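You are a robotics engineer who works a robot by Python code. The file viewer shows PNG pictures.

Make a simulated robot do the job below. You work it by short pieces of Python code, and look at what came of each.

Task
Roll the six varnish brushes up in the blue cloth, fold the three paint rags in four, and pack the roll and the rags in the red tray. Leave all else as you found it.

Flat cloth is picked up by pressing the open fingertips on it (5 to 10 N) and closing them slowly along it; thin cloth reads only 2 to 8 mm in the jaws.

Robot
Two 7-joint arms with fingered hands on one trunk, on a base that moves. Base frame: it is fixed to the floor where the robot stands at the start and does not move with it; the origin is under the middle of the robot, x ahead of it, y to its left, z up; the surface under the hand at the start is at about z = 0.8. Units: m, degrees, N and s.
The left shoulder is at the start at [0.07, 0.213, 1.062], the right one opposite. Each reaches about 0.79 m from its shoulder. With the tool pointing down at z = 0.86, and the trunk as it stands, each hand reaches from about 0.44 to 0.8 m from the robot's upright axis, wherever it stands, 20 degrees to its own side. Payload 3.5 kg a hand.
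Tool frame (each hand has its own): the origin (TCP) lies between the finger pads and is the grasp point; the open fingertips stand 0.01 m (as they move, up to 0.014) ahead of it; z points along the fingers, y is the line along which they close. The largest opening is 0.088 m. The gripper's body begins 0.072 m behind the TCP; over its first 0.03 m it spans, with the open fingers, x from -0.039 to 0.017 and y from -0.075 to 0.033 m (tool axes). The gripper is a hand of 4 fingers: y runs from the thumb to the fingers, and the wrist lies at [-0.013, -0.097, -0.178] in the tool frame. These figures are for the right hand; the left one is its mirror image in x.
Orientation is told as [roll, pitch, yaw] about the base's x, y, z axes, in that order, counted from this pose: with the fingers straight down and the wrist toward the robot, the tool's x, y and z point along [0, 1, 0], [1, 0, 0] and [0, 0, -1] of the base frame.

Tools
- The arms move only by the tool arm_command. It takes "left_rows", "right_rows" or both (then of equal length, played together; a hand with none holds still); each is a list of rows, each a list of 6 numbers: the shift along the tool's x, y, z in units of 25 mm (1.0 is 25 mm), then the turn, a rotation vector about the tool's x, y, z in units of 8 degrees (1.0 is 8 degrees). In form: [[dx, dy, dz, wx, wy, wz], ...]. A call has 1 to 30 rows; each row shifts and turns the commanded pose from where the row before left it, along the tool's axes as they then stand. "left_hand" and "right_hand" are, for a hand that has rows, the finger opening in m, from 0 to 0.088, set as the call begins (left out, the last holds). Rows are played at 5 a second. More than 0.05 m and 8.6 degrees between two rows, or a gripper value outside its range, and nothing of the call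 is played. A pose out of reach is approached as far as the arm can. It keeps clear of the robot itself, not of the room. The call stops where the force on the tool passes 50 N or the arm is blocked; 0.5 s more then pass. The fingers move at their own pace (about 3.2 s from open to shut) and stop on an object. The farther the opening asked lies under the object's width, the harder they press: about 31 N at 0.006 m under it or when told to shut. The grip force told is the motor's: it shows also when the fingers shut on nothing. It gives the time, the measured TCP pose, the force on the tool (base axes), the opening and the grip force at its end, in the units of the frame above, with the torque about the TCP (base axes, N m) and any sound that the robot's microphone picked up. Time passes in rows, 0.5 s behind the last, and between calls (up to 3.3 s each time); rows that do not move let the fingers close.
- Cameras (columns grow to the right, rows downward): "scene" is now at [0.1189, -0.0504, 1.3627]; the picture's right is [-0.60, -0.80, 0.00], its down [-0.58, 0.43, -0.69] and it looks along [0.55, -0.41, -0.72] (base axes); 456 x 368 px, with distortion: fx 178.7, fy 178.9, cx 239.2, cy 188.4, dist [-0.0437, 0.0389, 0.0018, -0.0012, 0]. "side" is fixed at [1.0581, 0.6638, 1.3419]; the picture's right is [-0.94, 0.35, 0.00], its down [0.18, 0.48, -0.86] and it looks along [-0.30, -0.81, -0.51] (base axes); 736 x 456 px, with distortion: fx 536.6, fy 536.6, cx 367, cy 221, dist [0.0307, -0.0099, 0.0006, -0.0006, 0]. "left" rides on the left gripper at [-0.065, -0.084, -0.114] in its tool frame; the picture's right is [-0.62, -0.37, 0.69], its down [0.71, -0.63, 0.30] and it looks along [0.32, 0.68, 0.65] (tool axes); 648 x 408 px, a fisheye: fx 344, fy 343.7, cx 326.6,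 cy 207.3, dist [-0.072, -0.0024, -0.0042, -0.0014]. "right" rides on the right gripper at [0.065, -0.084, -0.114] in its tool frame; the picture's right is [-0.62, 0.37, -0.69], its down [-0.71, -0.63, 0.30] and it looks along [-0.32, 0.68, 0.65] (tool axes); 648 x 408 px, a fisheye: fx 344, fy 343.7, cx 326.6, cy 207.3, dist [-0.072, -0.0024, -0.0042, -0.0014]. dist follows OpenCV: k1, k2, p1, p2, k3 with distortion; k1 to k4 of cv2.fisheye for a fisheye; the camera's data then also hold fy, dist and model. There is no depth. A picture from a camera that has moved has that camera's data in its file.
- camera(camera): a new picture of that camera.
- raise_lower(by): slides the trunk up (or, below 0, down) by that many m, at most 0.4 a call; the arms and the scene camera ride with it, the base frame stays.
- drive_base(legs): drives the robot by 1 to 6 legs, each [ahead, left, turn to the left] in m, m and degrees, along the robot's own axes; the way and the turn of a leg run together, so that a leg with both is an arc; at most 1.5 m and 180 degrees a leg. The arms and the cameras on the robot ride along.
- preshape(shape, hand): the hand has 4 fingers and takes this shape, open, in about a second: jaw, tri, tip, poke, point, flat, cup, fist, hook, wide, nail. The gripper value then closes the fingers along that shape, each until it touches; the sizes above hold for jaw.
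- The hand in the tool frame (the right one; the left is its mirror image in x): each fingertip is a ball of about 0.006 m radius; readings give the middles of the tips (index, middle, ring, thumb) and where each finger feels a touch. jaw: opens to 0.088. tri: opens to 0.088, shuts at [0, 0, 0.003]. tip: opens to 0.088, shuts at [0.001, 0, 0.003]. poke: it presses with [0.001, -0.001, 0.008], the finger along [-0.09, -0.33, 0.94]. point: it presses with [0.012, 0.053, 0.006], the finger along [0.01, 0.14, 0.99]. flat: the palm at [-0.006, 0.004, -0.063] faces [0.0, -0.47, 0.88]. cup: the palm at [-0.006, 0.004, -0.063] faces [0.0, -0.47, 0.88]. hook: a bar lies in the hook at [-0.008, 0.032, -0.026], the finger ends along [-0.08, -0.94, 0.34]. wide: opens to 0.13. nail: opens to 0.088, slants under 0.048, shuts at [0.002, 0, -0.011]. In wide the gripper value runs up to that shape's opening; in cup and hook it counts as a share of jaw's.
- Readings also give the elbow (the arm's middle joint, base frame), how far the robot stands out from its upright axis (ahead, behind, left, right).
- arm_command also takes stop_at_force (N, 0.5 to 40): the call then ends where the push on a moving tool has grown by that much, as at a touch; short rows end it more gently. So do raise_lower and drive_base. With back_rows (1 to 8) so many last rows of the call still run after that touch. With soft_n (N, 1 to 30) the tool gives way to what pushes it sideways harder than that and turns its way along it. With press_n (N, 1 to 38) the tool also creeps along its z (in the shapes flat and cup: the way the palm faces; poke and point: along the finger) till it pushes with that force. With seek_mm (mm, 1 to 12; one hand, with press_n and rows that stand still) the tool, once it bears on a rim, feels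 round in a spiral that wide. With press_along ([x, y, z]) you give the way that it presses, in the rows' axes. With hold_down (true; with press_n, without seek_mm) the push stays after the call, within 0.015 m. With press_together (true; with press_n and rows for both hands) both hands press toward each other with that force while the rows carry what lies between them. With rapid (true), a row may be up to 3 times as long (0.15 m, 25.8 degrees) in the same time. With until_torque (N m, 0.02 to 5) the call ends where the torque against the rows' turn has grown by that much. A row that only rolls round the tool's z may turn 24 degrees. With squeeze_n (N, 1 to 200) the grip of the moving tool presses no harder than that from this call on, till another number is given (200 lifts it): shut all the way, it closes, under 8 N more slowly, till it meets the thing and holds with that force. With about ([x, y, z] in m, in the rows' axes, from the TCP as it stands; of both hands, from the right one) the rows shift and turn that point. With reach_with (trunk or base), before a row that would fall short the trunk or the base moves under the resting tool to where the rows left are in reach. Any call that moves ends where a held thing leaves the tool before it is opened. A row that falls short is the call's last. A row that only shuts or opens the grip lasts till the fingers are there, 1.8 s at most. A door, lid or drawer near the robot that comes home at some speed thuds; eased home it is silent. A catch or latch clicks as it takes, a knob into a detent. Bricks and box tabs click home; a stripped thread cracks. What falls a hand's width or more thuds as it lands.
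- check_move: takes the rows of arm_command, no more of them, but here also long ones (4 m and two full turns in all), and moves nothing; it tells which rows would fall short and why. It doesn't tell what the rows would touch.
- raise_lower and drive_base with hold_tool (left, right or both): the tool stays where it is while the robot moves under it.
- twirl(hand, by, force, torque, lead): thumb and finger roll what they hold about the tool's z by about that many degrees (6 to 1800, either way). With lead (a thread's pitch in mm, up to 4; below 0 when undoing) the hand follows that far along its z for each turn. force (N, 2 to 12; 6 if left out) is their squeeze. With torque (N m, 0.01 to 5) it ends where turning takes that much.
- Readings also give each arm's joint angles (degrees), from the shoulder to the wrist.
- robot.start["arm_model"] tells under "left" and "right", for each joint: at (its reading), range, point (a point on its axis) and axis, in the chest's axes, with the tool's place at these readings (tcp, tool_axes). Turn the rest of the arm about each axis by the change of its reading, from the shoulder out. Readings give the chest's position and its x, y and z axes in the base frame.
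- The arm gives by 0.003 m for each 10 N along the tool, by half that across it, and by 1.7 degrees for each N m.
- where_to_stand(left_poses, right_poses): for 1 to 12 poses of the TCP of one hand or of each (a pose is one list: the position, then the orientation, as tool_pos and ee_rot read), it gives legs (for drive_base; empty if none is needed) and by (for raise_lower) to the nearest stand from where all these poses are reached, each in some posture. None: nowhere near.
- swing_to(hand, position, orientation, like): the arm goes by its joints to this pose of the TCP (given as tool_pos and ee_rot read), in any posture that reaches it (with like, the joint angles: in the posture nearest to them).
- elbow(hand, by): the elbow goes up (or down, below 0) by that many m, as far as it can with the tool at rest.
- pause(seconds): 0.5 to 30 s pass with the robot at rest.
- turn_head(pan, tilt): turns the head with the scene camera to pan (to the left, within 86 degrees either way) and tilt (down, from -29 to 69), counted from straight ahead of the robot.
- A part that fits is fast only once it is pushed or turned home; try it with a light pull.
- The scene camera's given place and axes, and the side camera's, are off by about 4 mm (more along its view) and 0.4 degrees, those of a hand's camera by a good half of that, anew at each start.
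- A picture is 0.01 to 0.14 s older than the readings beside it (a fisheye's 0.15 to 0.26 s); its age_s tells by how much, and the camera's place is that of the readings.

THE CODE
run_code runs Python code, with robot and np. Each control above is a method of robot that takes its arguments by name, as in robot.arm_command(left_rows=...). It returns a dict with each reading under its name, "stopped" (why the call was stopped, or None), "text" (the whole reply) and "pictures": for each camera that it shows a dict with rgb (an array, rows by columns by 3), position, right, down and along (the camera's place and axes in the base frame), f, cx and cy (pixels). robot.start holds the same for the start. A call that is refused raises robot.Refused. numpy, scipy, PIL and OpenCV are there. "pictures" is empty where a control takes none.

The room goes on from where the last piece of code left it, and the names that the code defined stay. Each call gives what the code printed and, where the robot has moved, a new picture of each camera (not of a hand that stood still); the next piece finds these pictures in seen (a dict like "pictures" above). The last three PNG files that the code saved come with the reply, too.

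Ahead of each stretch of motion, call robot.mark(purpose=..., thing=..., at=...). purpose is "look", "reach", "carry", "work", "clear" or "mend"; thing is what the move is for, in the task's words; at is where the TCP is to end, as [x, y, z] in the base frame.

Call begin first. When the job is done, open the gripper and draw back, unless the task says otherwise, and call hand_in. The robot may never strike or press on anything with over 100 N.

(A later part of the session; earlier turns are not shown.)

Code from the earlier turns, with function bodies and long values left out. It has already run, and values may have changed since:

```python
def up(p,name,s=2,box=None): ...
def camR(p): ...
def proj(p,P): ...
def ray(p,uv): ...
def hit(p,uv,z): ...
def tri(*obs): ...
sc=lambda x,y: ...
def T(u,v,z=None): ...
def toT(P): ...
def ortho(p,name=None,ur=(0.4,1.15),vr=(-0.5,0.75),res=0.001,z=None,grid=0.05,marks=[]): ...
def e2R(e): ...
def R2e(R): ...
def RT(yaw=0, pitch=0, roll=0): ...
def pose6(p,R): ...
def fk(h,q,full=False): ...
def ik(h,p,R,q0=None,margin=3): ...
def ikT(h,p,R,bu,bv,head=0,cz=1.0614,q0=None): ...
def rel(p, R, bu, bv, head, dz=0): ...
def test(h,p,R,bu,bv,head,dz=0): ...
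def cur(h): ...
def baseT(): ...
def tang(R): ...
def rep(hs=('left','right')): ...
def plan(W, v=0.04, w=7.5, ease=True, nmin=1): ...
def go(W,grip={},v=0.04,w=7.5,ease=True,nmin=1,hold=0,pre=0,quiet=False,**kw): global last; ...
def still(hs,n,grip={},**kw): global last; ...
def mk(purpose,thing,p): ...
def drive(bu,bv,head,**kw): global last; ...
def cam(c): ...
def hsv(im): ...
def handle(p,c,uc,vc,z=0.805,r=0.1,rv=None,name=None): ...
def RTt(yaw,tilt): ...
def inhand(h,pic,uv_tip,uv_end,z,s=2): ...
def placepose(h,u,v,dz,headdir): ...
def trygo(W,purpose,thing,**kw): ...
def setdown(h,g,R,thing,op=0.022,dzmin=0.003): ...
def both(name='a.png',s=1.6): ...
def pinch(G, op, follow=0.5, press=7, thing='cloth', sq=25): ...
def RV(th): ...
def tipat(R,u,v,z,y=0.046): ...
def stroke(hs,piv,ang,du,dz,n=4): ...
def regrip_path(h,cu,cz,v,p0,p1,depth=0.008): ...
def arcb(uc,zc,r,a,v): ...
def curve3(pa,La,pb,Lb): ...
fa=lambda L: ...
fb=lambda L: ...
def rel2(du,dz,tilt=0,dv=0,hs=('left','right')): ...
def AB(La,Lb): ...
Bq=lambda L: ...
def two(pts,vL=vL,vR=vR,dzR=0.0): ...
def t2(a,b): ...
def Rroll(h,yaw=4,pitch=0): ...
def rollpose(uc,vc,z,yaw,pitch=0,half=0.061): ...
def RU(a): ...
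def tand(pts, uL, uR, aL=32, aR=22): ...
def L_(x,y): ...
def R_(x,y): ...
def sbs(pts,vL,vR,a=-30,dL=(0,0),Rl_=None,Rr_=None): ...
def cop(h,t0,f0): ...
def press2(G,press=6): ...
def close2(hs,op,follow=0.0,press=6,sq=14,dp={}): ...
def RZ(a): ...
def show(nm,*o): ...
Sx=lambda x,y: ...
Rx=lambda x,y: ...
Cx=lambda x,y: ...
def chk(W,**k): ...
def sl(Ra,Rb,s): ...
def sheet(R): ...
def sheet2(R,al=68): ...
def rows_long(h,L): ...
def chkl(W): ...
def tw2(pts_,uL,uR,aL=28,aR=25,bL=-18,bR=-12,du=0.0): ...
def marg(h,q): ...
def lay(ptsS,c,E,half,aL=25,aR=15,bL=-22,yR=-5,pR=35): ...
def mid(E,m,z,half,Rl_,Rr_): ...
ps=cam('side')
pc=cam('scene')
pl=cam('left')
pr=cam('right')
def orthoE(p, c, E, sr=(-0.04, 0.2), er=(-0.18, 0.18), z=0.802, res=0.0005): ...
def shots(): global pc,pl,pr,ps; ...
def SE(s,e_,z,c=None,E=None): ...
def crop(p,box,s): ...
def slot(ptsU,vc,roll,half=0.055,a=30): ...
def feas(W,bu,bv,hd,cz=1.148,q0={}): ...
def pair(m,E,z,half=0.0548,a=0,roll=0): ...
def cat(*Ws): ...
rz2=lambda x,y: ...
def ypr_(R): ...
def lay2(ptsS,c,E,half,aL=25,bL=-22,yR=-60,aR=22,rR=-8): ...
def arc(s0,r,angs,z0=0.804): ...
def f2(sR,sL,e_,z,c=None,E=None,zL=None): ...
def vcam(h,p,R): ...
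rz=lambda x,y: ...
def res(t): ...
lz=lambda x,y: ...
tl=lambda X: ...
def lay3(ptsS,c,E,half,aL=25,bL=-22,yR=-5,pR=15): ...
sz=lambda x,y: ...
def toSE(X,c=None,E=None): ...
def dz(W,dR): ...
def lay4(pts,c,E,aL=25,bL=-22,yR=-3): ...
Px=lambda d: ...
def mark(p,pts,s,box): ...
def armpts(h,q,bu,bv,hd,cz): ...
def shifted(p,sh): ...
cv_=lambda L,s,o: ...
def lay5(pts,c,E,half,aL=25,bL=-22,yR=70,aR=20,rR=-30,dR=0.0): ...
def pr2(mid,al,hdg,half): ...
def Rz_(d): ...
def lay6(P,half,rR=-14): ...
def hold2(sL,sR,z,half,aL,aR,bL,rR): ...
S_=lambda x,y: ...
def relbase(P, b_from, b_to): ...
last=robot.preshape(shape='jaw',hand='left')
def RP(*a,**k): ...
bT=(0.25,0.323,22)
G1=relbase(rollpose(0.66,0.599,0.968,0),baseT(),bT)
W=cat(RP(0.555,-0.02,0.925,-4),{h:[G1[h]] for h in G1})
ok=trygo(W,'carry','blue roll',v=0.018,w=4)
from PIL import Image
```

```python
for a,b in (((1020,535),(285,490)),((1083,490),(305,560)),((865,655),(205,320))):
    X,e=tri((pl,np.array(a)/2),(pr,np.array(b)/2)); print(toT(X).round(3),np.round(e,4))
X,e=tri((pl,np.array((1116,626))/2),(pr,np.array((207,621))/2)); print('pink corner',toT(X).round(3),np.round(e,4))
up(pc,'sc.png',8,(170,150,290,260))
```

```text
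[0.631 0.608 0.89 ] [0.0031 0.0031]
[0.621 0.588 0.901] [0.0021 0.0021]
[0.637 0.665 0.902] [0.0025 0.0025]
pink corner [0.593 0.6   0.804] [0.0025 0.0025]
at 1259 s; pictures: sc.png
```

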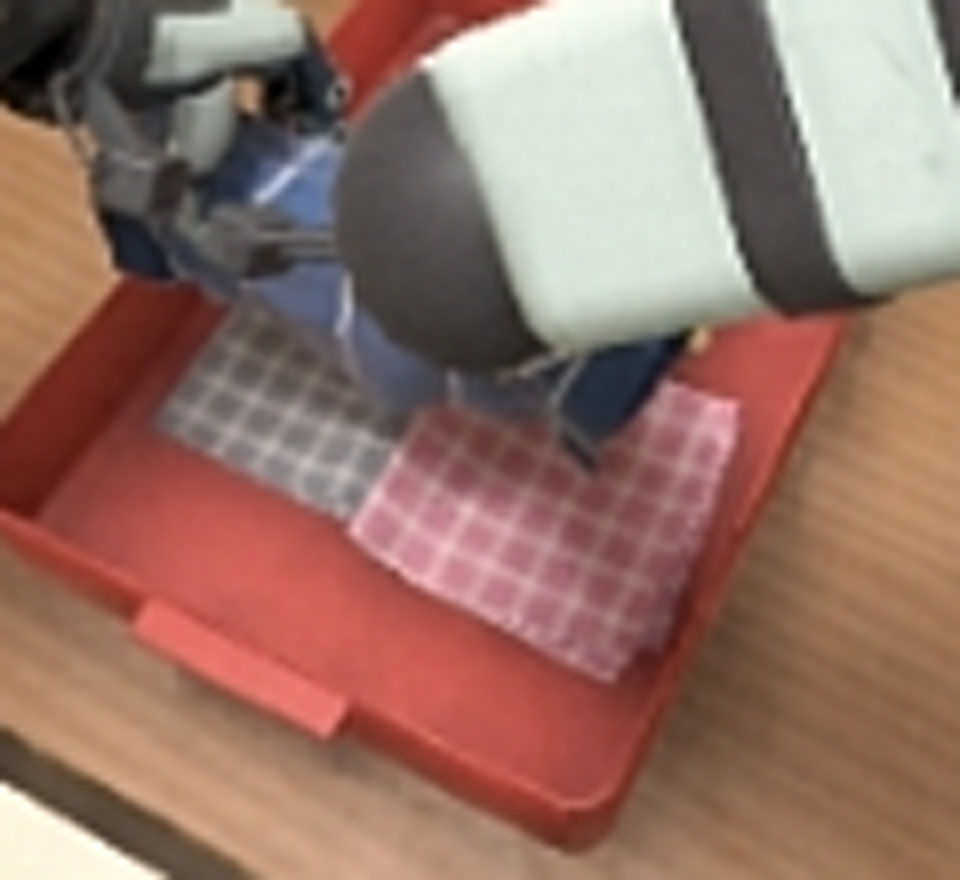

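```python
SEQ=[(0.655,0.884,3),(0.640,0.866,3),(0.612,0.853,0),(0.588,0.843,-2)]
W=cat(*[RP(u,0.599,z,0,p_) for u,z,p_ in SEQ])
ok=trygo(W,'carry','blue roll',v=[0.018,0.01,0.009,0.007])
shots()
Image.fromarray(pl['rgb']).resize((1296,816),Image.LANCZOS).save('l.png')
Image.fromarray(pr['rgb']).resize((1296,816),Image.LANCZOS).save('r.png')
Image.fromarray(ps['rgb']).resize((1472,912)).save('side.png')
```

```text
L t 1263.5 uvz [0.5881 0.6581 0.843 ] ypr [-7.1 -1.9 -7.1] F [-0.4, -2.4, -2.0] gap 0.0484 grip 7.1 q [118, 52, 34, 123, 19, 16, -61] {'left_touch': [[-0.0055, 0.0189, 0.003], [0.01, 0.0171, 0.0027], None, [-0.0008, -0.0364, -0.003]]}
R t 1263.5 uvz [0.5882 0.5362 0.8432] ypr [10.3 -2.   7.6] F [0.4, 3.3, -1.0] gap 0.0624 grip 7.2 q [111, -19, 59, 110, 71, 22, 53] {'right_touch': [None, [-0.0083, 0.0278, 0.002], None, [0.0012, -0.0293, 0.0028]]}
at 1264 s; pictures: scene, right, left, side, l.png, r.png, side.png
```

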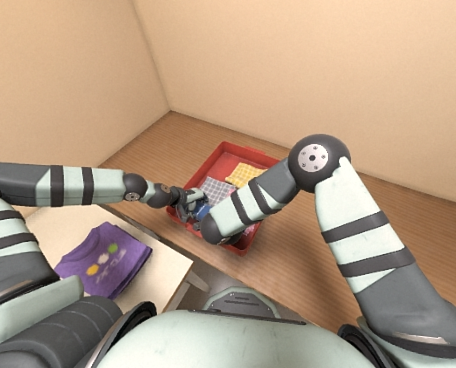

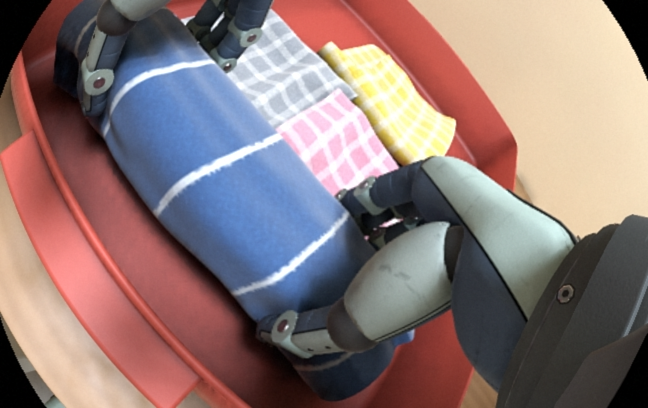

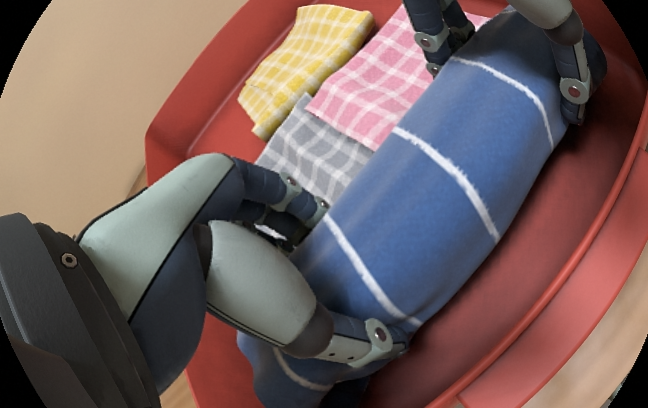

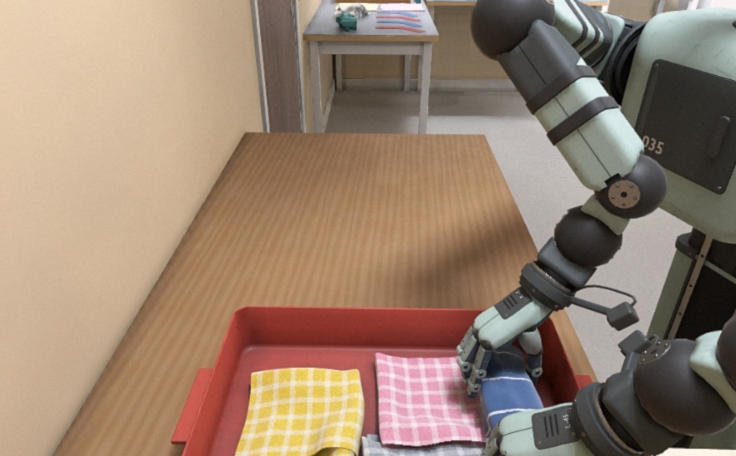

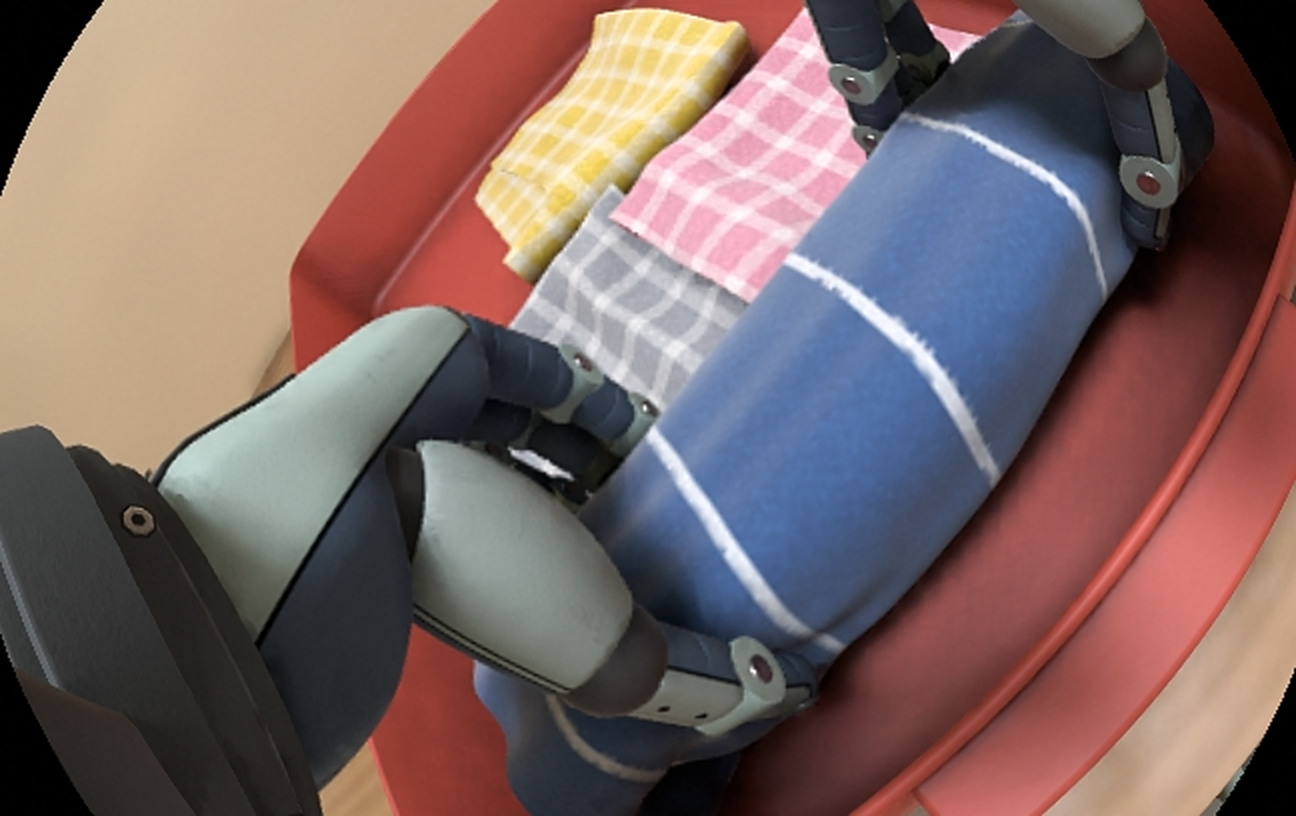

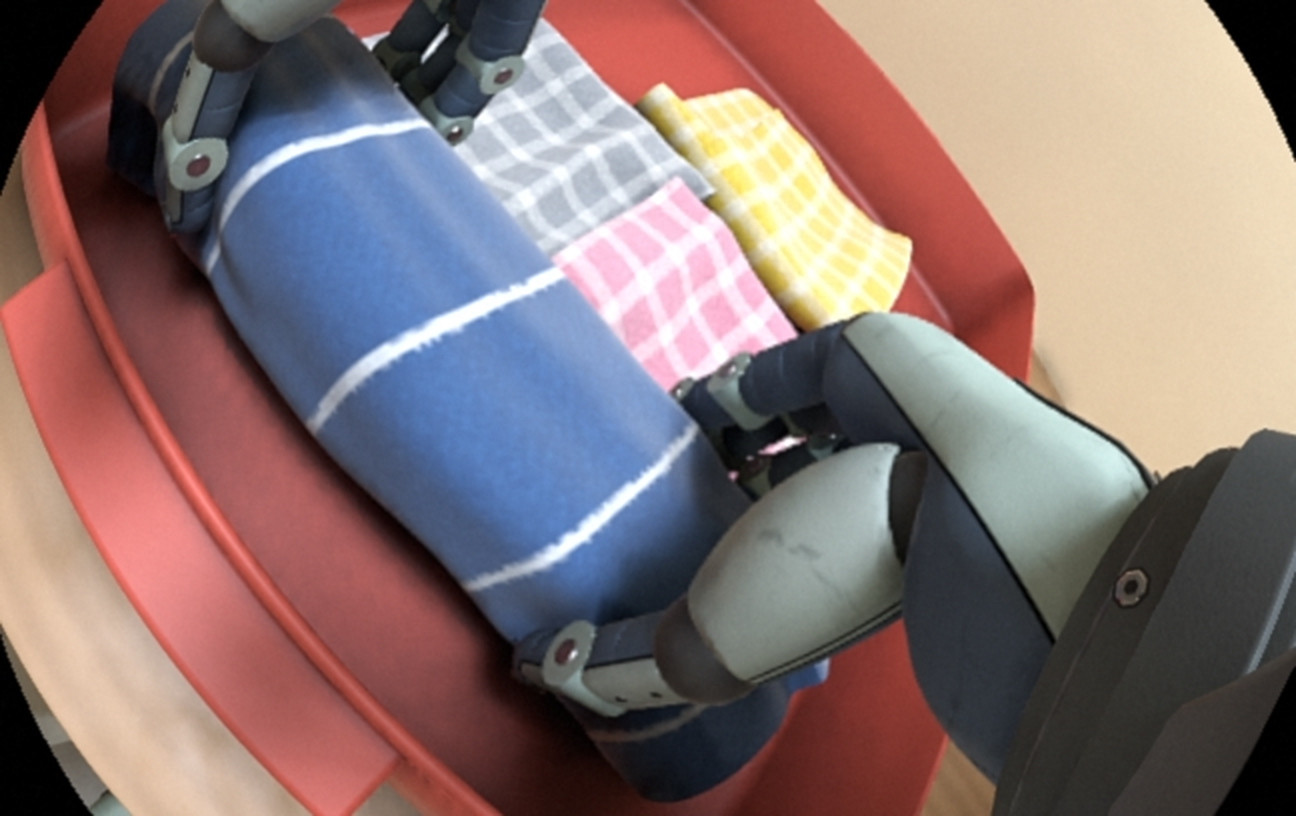

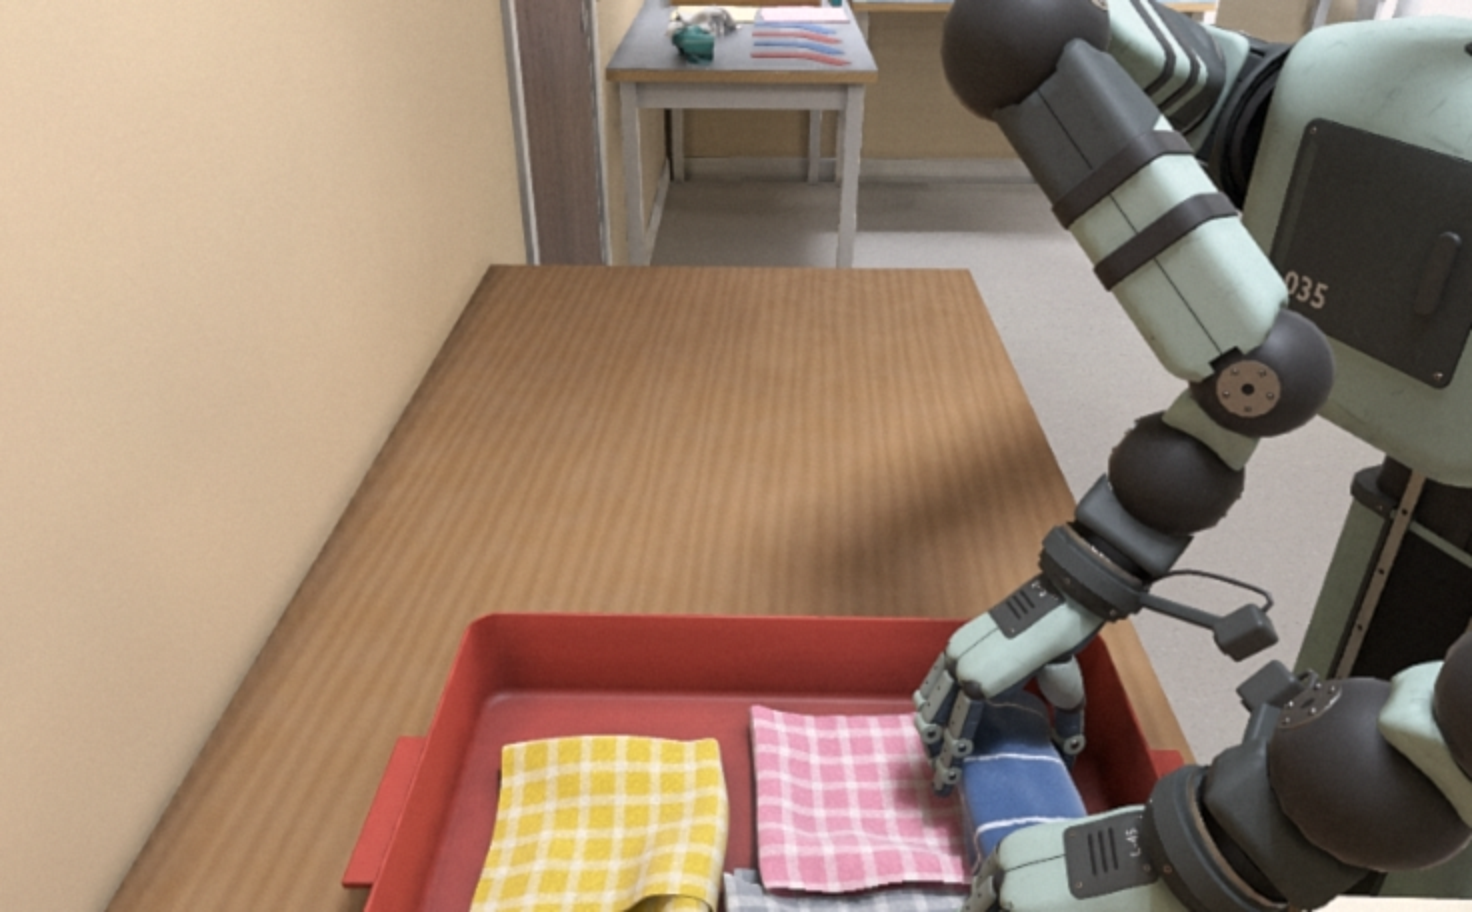

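```python
SEQ=[(0.577,0.834,-3),(0.574,0.825,-4)]
W=cat(*[RP(u,0.599,z,0,p_) for u,z,p_ in SEQ])
ok=trygo(W,'carry','blue roll',v=[0.006,0.005])
shots()
Image.fromarray(pl['rgb']).resize((1296,816),Image.LANCZOS).save('l.png')
Image.fromarray(pr['rgb']).resize((1296,816),Image.LANCZOS).save('r.png')
Image.fromarray(ps['rgb']).resize((1472,912)).save('side.png')
print(last['text'])
```

```text
L t 1265.0 uvz [0.5743 0.6594 0.8259] ypr [-7.1 -3.7 -7.6] F [-0.5, -2.2, 0.5] gap 0.0484 grip 6.4 q [116, 53, 32, 123, 18, 16, -62] {'left_touch': [[-0.0041, 0.0197, 0.0034], [0.0091, 0.0177, 0.0022], None, [-0.0011, -0.0354, -0.003]]}
R t 1265.0 uvz [0.5744 0.5376 0.8264] ypr [ 9.8 -3.4  7.4] F [0.7, 3.6, 2.0] gap 0.0626 grip 7.3 q [109, -21, 58, 108, 70, 21, 54] {'right_touch': [None, [-0.007, 0.0255, 0.002], None, [0.0012, -0.0293, 0.0027]]}
t: 1265.0
left_tool_pos: [0.776, 0.403, 0.8259]
left_ee_rot: [-7.6, 3.7, -28.6]
left_contact_force: [-0.5, -2.2, 0.5]
left_torque: [-0.05, -0.17, 0.03]
left_finger_gap: 0.0484
left_gripper_force: 6.4
left_shape: jaw
left_fingertips: [[-0.0055, 0.0238, 0.0026], [0.0085, 0.0212, 0.0029], [0.0233, 0.0191, 0.0003], [-0.0007, -0.042, 0.0014]]
left_touch: [[-0.0041, 0.0197, 0.0034], [0.0091, 0.0177, 0.0022], -, [-0.0011, -0.0354, -0.003]]
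left_joint angles: [116.1, 52.9, 32.4, 123.2, 18.4, 15.9, -62.0]
left_elbow: [0.5999, 0.6518, 1.209]
right_tool_pos: [0.7315, 0.2897, 0.8264]
right_ee_rot: [7.4, 3.4, -11.7]
right_contact_force: [0.7, 3.6, 2.0]
right_torque: [-0.25, -0.02, -0.1]
right_finger_gap: 0.0626
right_gripper_force: 7.3
right_shape: jaw
right_fingertips: [[0.0051, 0.0412, 0.005], [-0.0082, 0.03, 0.004], [-0.0234, 0.0295, 0.0004], [0.001, -0.0354, 0.0025]]
right_touch: [-, [-0.007, 0.0255, 0.002], -, [0.0012, -0.0293, 0.0027]]
right_joint angles: [108.6, -20.9, 58.2, 108.2, 70.3, 21.4, 54.2]
right_elbow: [0.6809, 0.1289, 1.2183]
left joints allow a turn about the tool's z of: [180.0, -260.0]
right joints allow a turn about the tool's z of: [0.0, -190.0]
trunk travel left (down, up): [-0.71, 0.13]
robot x, y, heading: [0.3513, 0.2093, 0.6]
stands out: [0.48, 0.26, 0.52, 0.28]
chest position: [0.355, 0.2133, 1.1469]
chest axes: [[1.0, 0.0081, -0.0025], [-0.0081, 1.0, -0.0019], [0.0025, 0.0019, 1.0]]
head pan, tilt: [5.0, 55.0]
stops so far: 1
at 1266 s; pictures: scene, right, left, side, l.png, r.png, side.png
```

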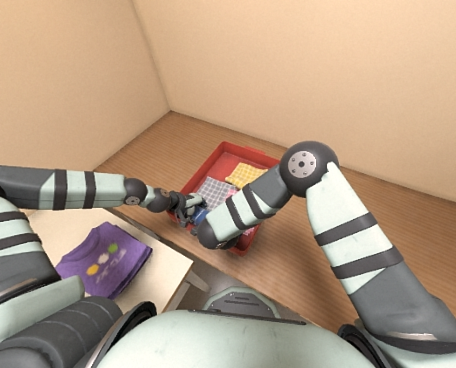

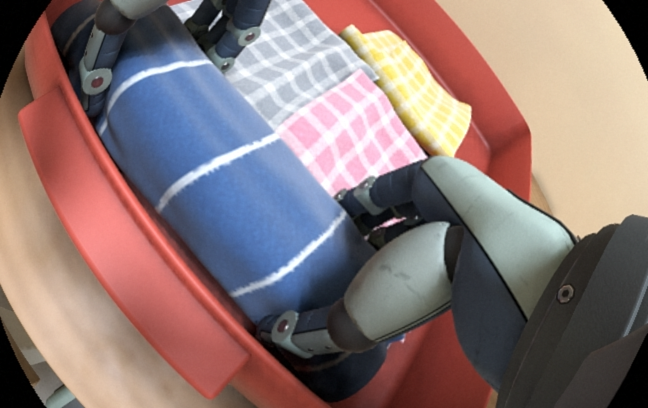

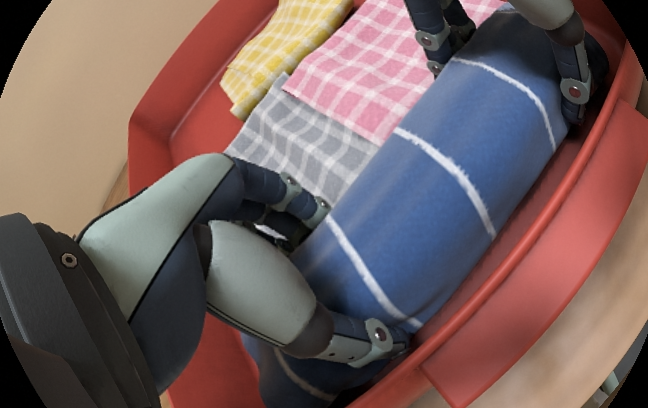

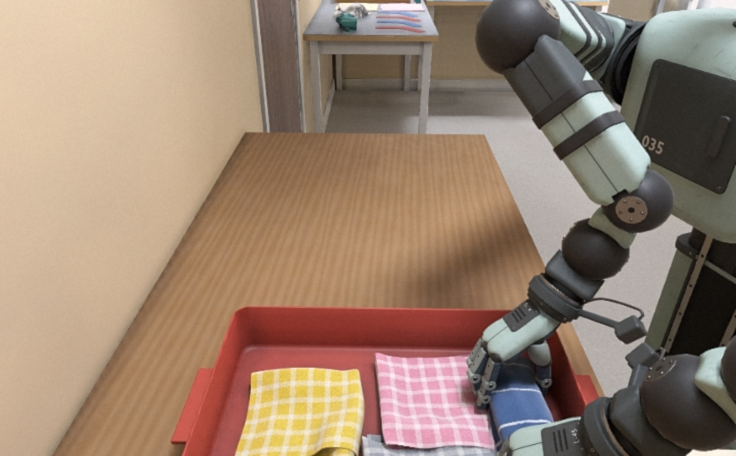

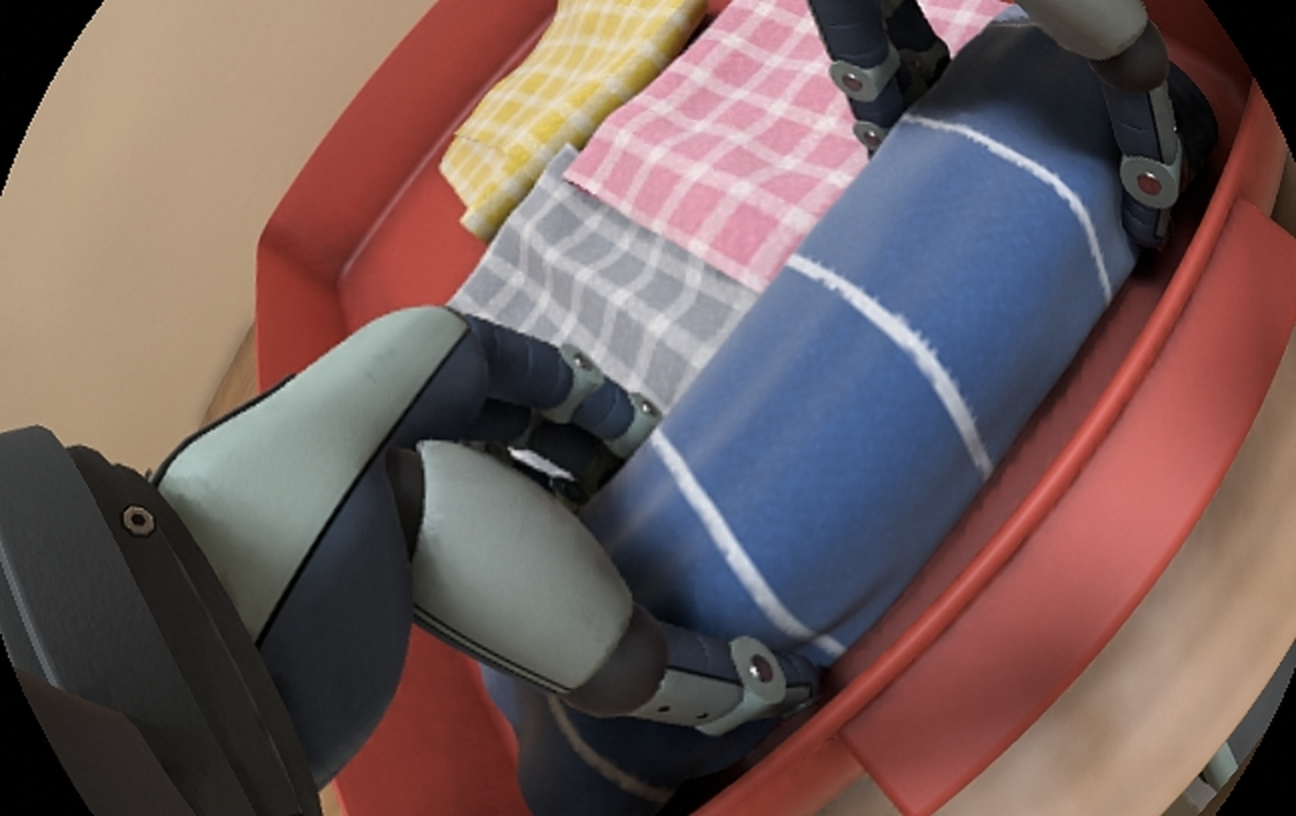

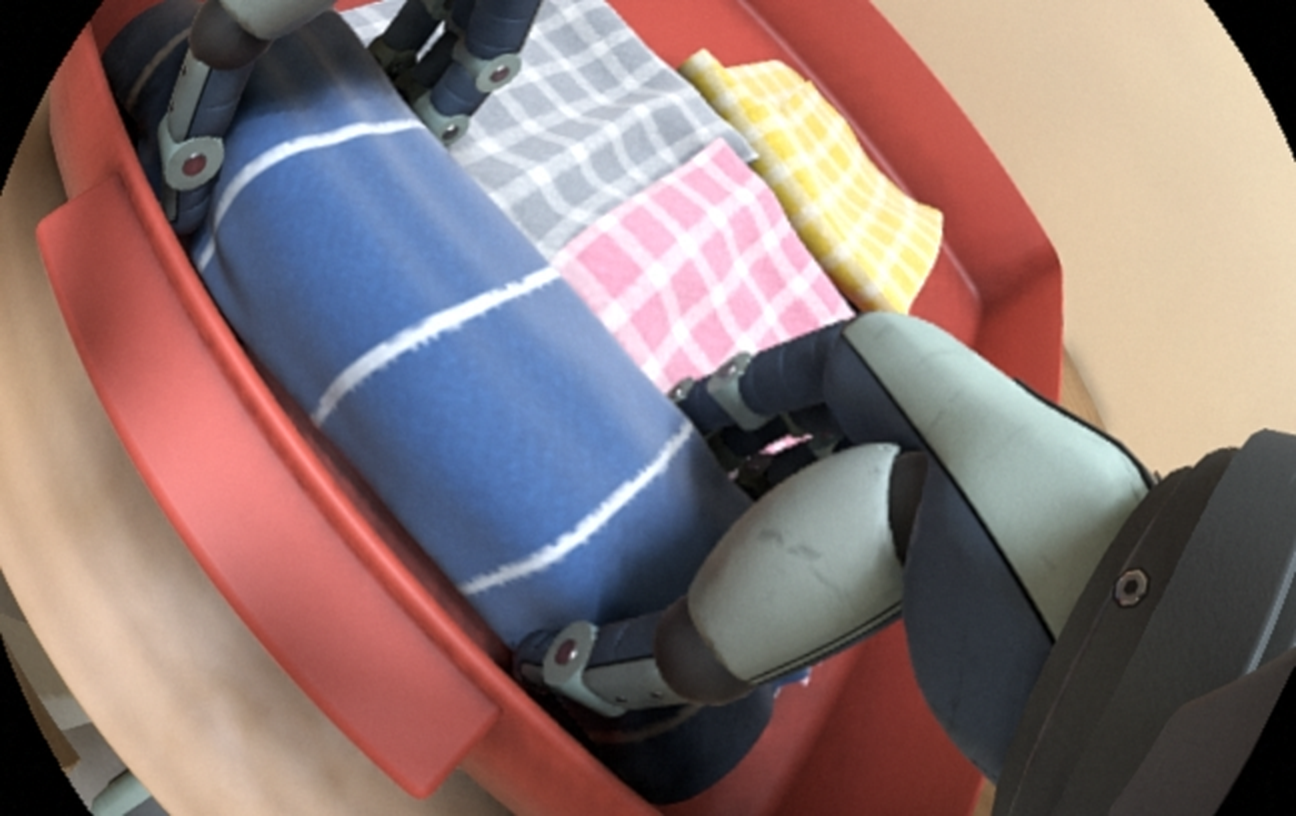

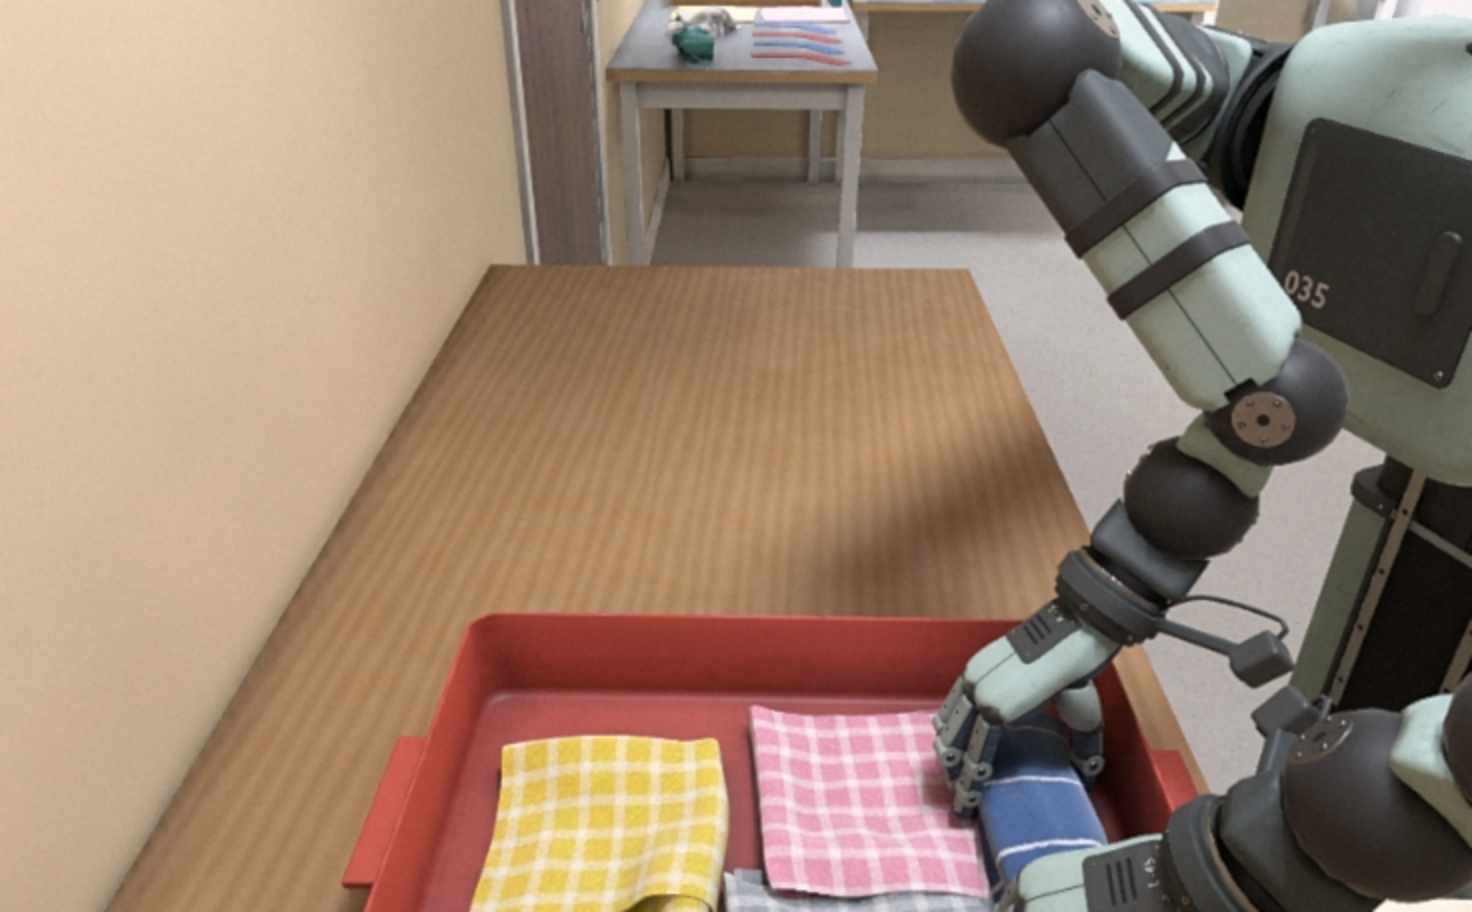

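```python
W=cat(RP(0.575,0.599,0.828,0,-4))
W2=cat(RP(0.575,0.599,0.828,0,-4),RP(0.575,0.599,0.860,0,-3),RP(0.580,0.599,0.905,0,0))
rows=plan(W2,[0.001,0.008,0.016]); print(robot.check_move(**{h+'_rows':x[:30] for h,x in rows.items()})['text'])
ok=trygo(W,'clear','blue roll',grip={'left':0.084,'right':0.086},v=0.0006,ease=False)
print(last['left_fingertips'],last['right_fingertips'])
shots()
Image.fromarray(pl['rgb']).resize((1296,816),Image.LANCZOS).save('l.png')
Image.fromarray(pr['rgb']).resize((1296,816),Image.LANCZOS).save('r.png')
```

```text
every row is in reach
left fingertips at the last pose, as now bent (base frame): [[0.8, 0.386, 0.902], [0.805, 0.399, 0.9], [0.81, 0.413, 0.901], [0.744, 0.42, 0.902]]
right fingertips at the last pose, as now bent (base frame): [[0.778, 0.285, 0.899], [0.764, 0.273, 0.898], [0.761, 0.259, 0.9], [0.703, 0.296, 0.901]]
L t 1268.2 uvz [0.5752 0.6607 0.8278] ypr [-7.1 -3.9 -7.4] F [-0.5, -0.6, -1.1] gap 0.081 grip 0.0 q [117, 53, 32, 123, 19, 16, -62] {}
R t 1268.2 uvz [0.5755 0.5377 0.8269] ypr [ 9.9 -4.3  7.9] F [0.2, 1.8, -0.2] gap 0.0808 grip 0.1 q [109, -20, 58, 108, 69, 22, 53] {}
[[-0.005, 0.0485, 0.003], [0.0088, 0.0477, 0.0027], [0.0236, 0.0476, 0.0001], [0.0001, -0.0486, 0.0014]] [[0.0048, 0.0468, 0.003], [-0.0087, 0.0491, 0.0026], [-0.0233, 0.0488, -0.0013], [0.0003, -0.0487, 0.0011]]
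at 1268 s; pictures: scene, right, left, side, l.png, r.png
```

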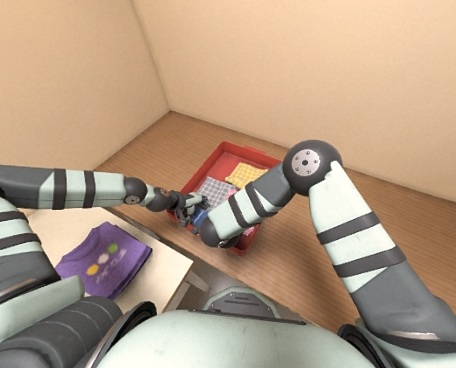

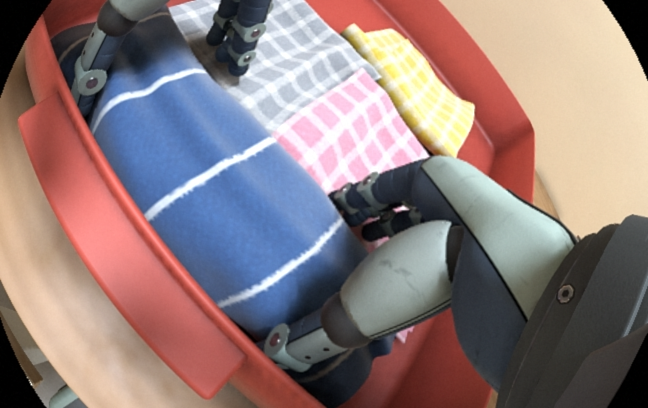

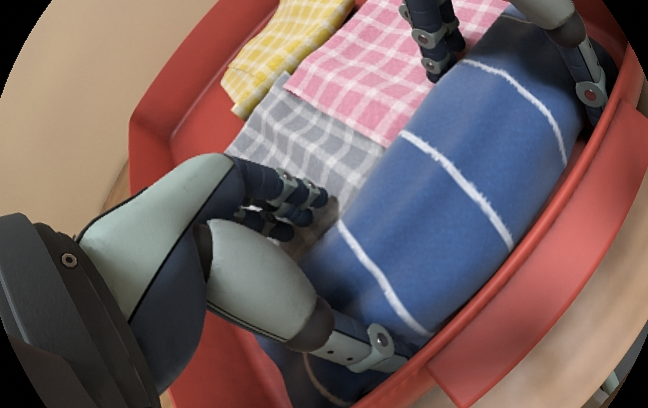

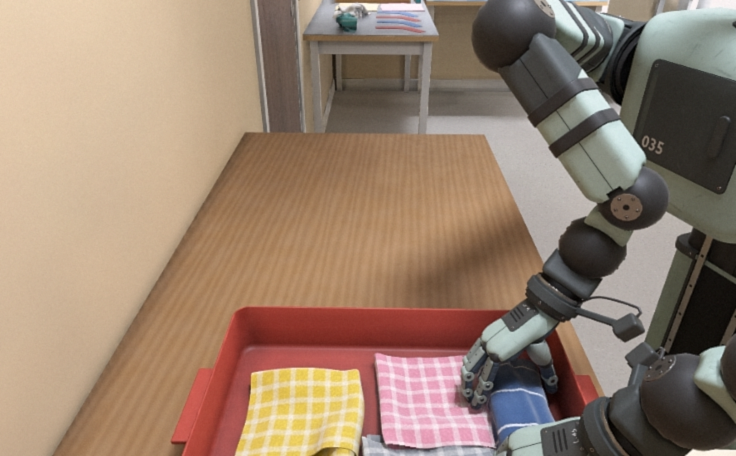

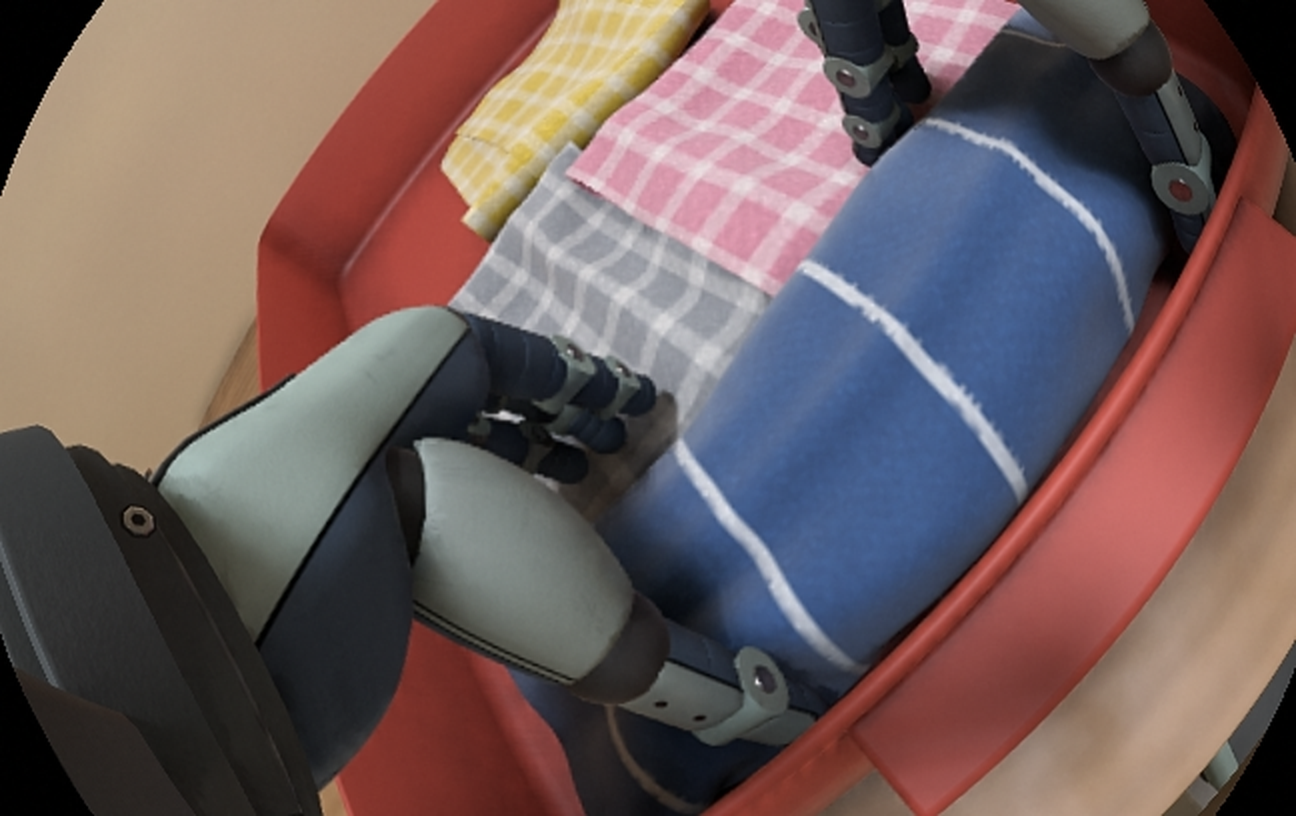

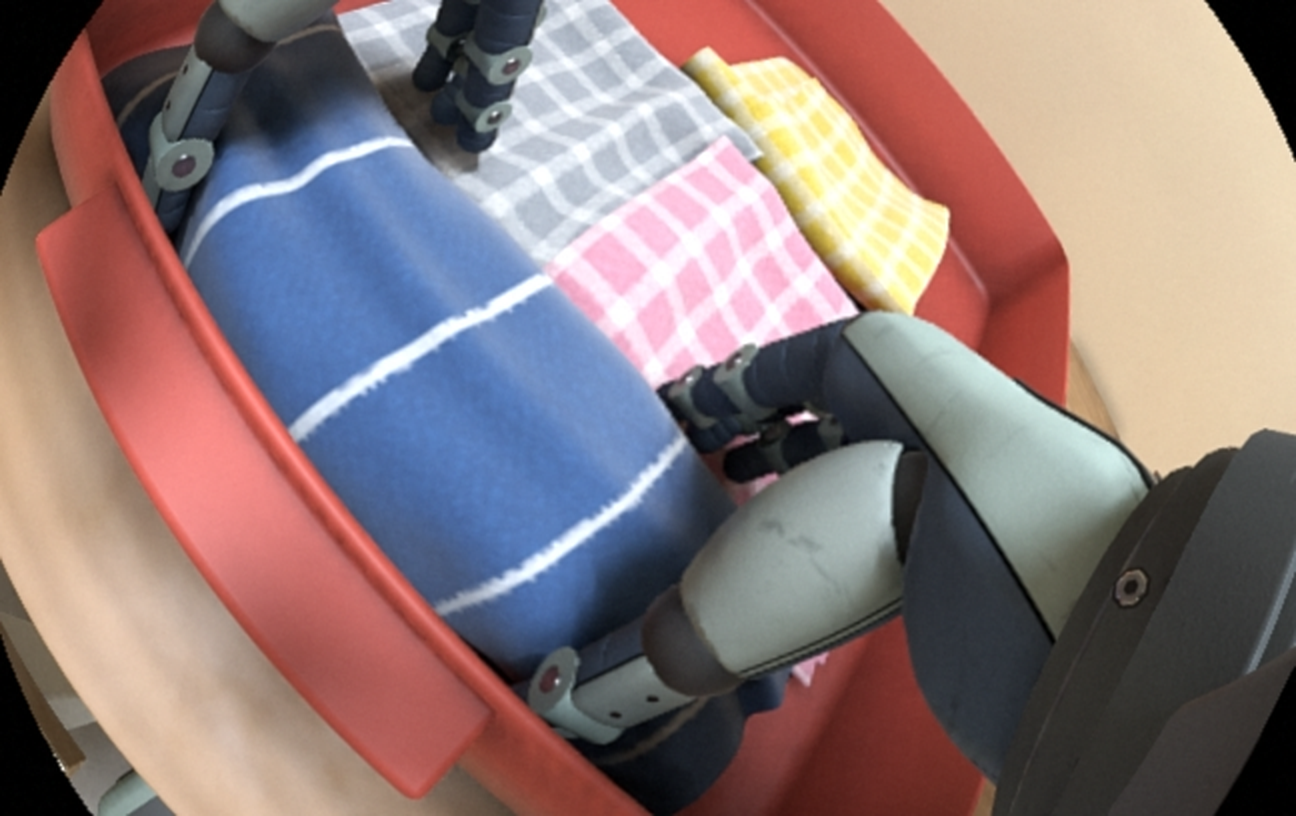

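```python
W2=cat(RP(0.575,0.599,0.858,0,-3),RP(0.579,0.599,0.905,0,0))
W2['left'].append((T(0.585,0.745,0.965),Rroll('left',0,0)))
W2['right'].append((T(0.585,0.42,0.965),Rroll('right',0,0)))
ok=trygo(W2,'clear','blue roll',v=[0.008,0.016,0.03])
shots()
Image.fromarray(pl['rgb']).resize((1296,816),Image.LANCZOS).save('l.png')
Image.fromarray(pr['rgb']).resize((1296,816),Image.LANCZOS).save('r.png')
Image.fromarray(ps['rgb']).resize((1472,912)).save('side.png')
```

```text
L t 1271.7 uvz [0.586  0.7437 0.9648] ypr [-6.8 -0.4 -7. ] F [-0.8, -0.2, -1.2] gap 0.081 grip 0.0 q [144, 65, 32, 118, 38, -8, -65] {}
R t 1271.7 uvz [0.5859 0.421  0.9644] ypr [10.1 -0.   6.8] F [0.1, 1.7, -0.2] gap 0.0808 grip 0.1 q [132, 1, 74, 144, 78, 9, 65] {}
at 1272 s; pictures: scene, right, left, side, l.png, r.png, side.png
```

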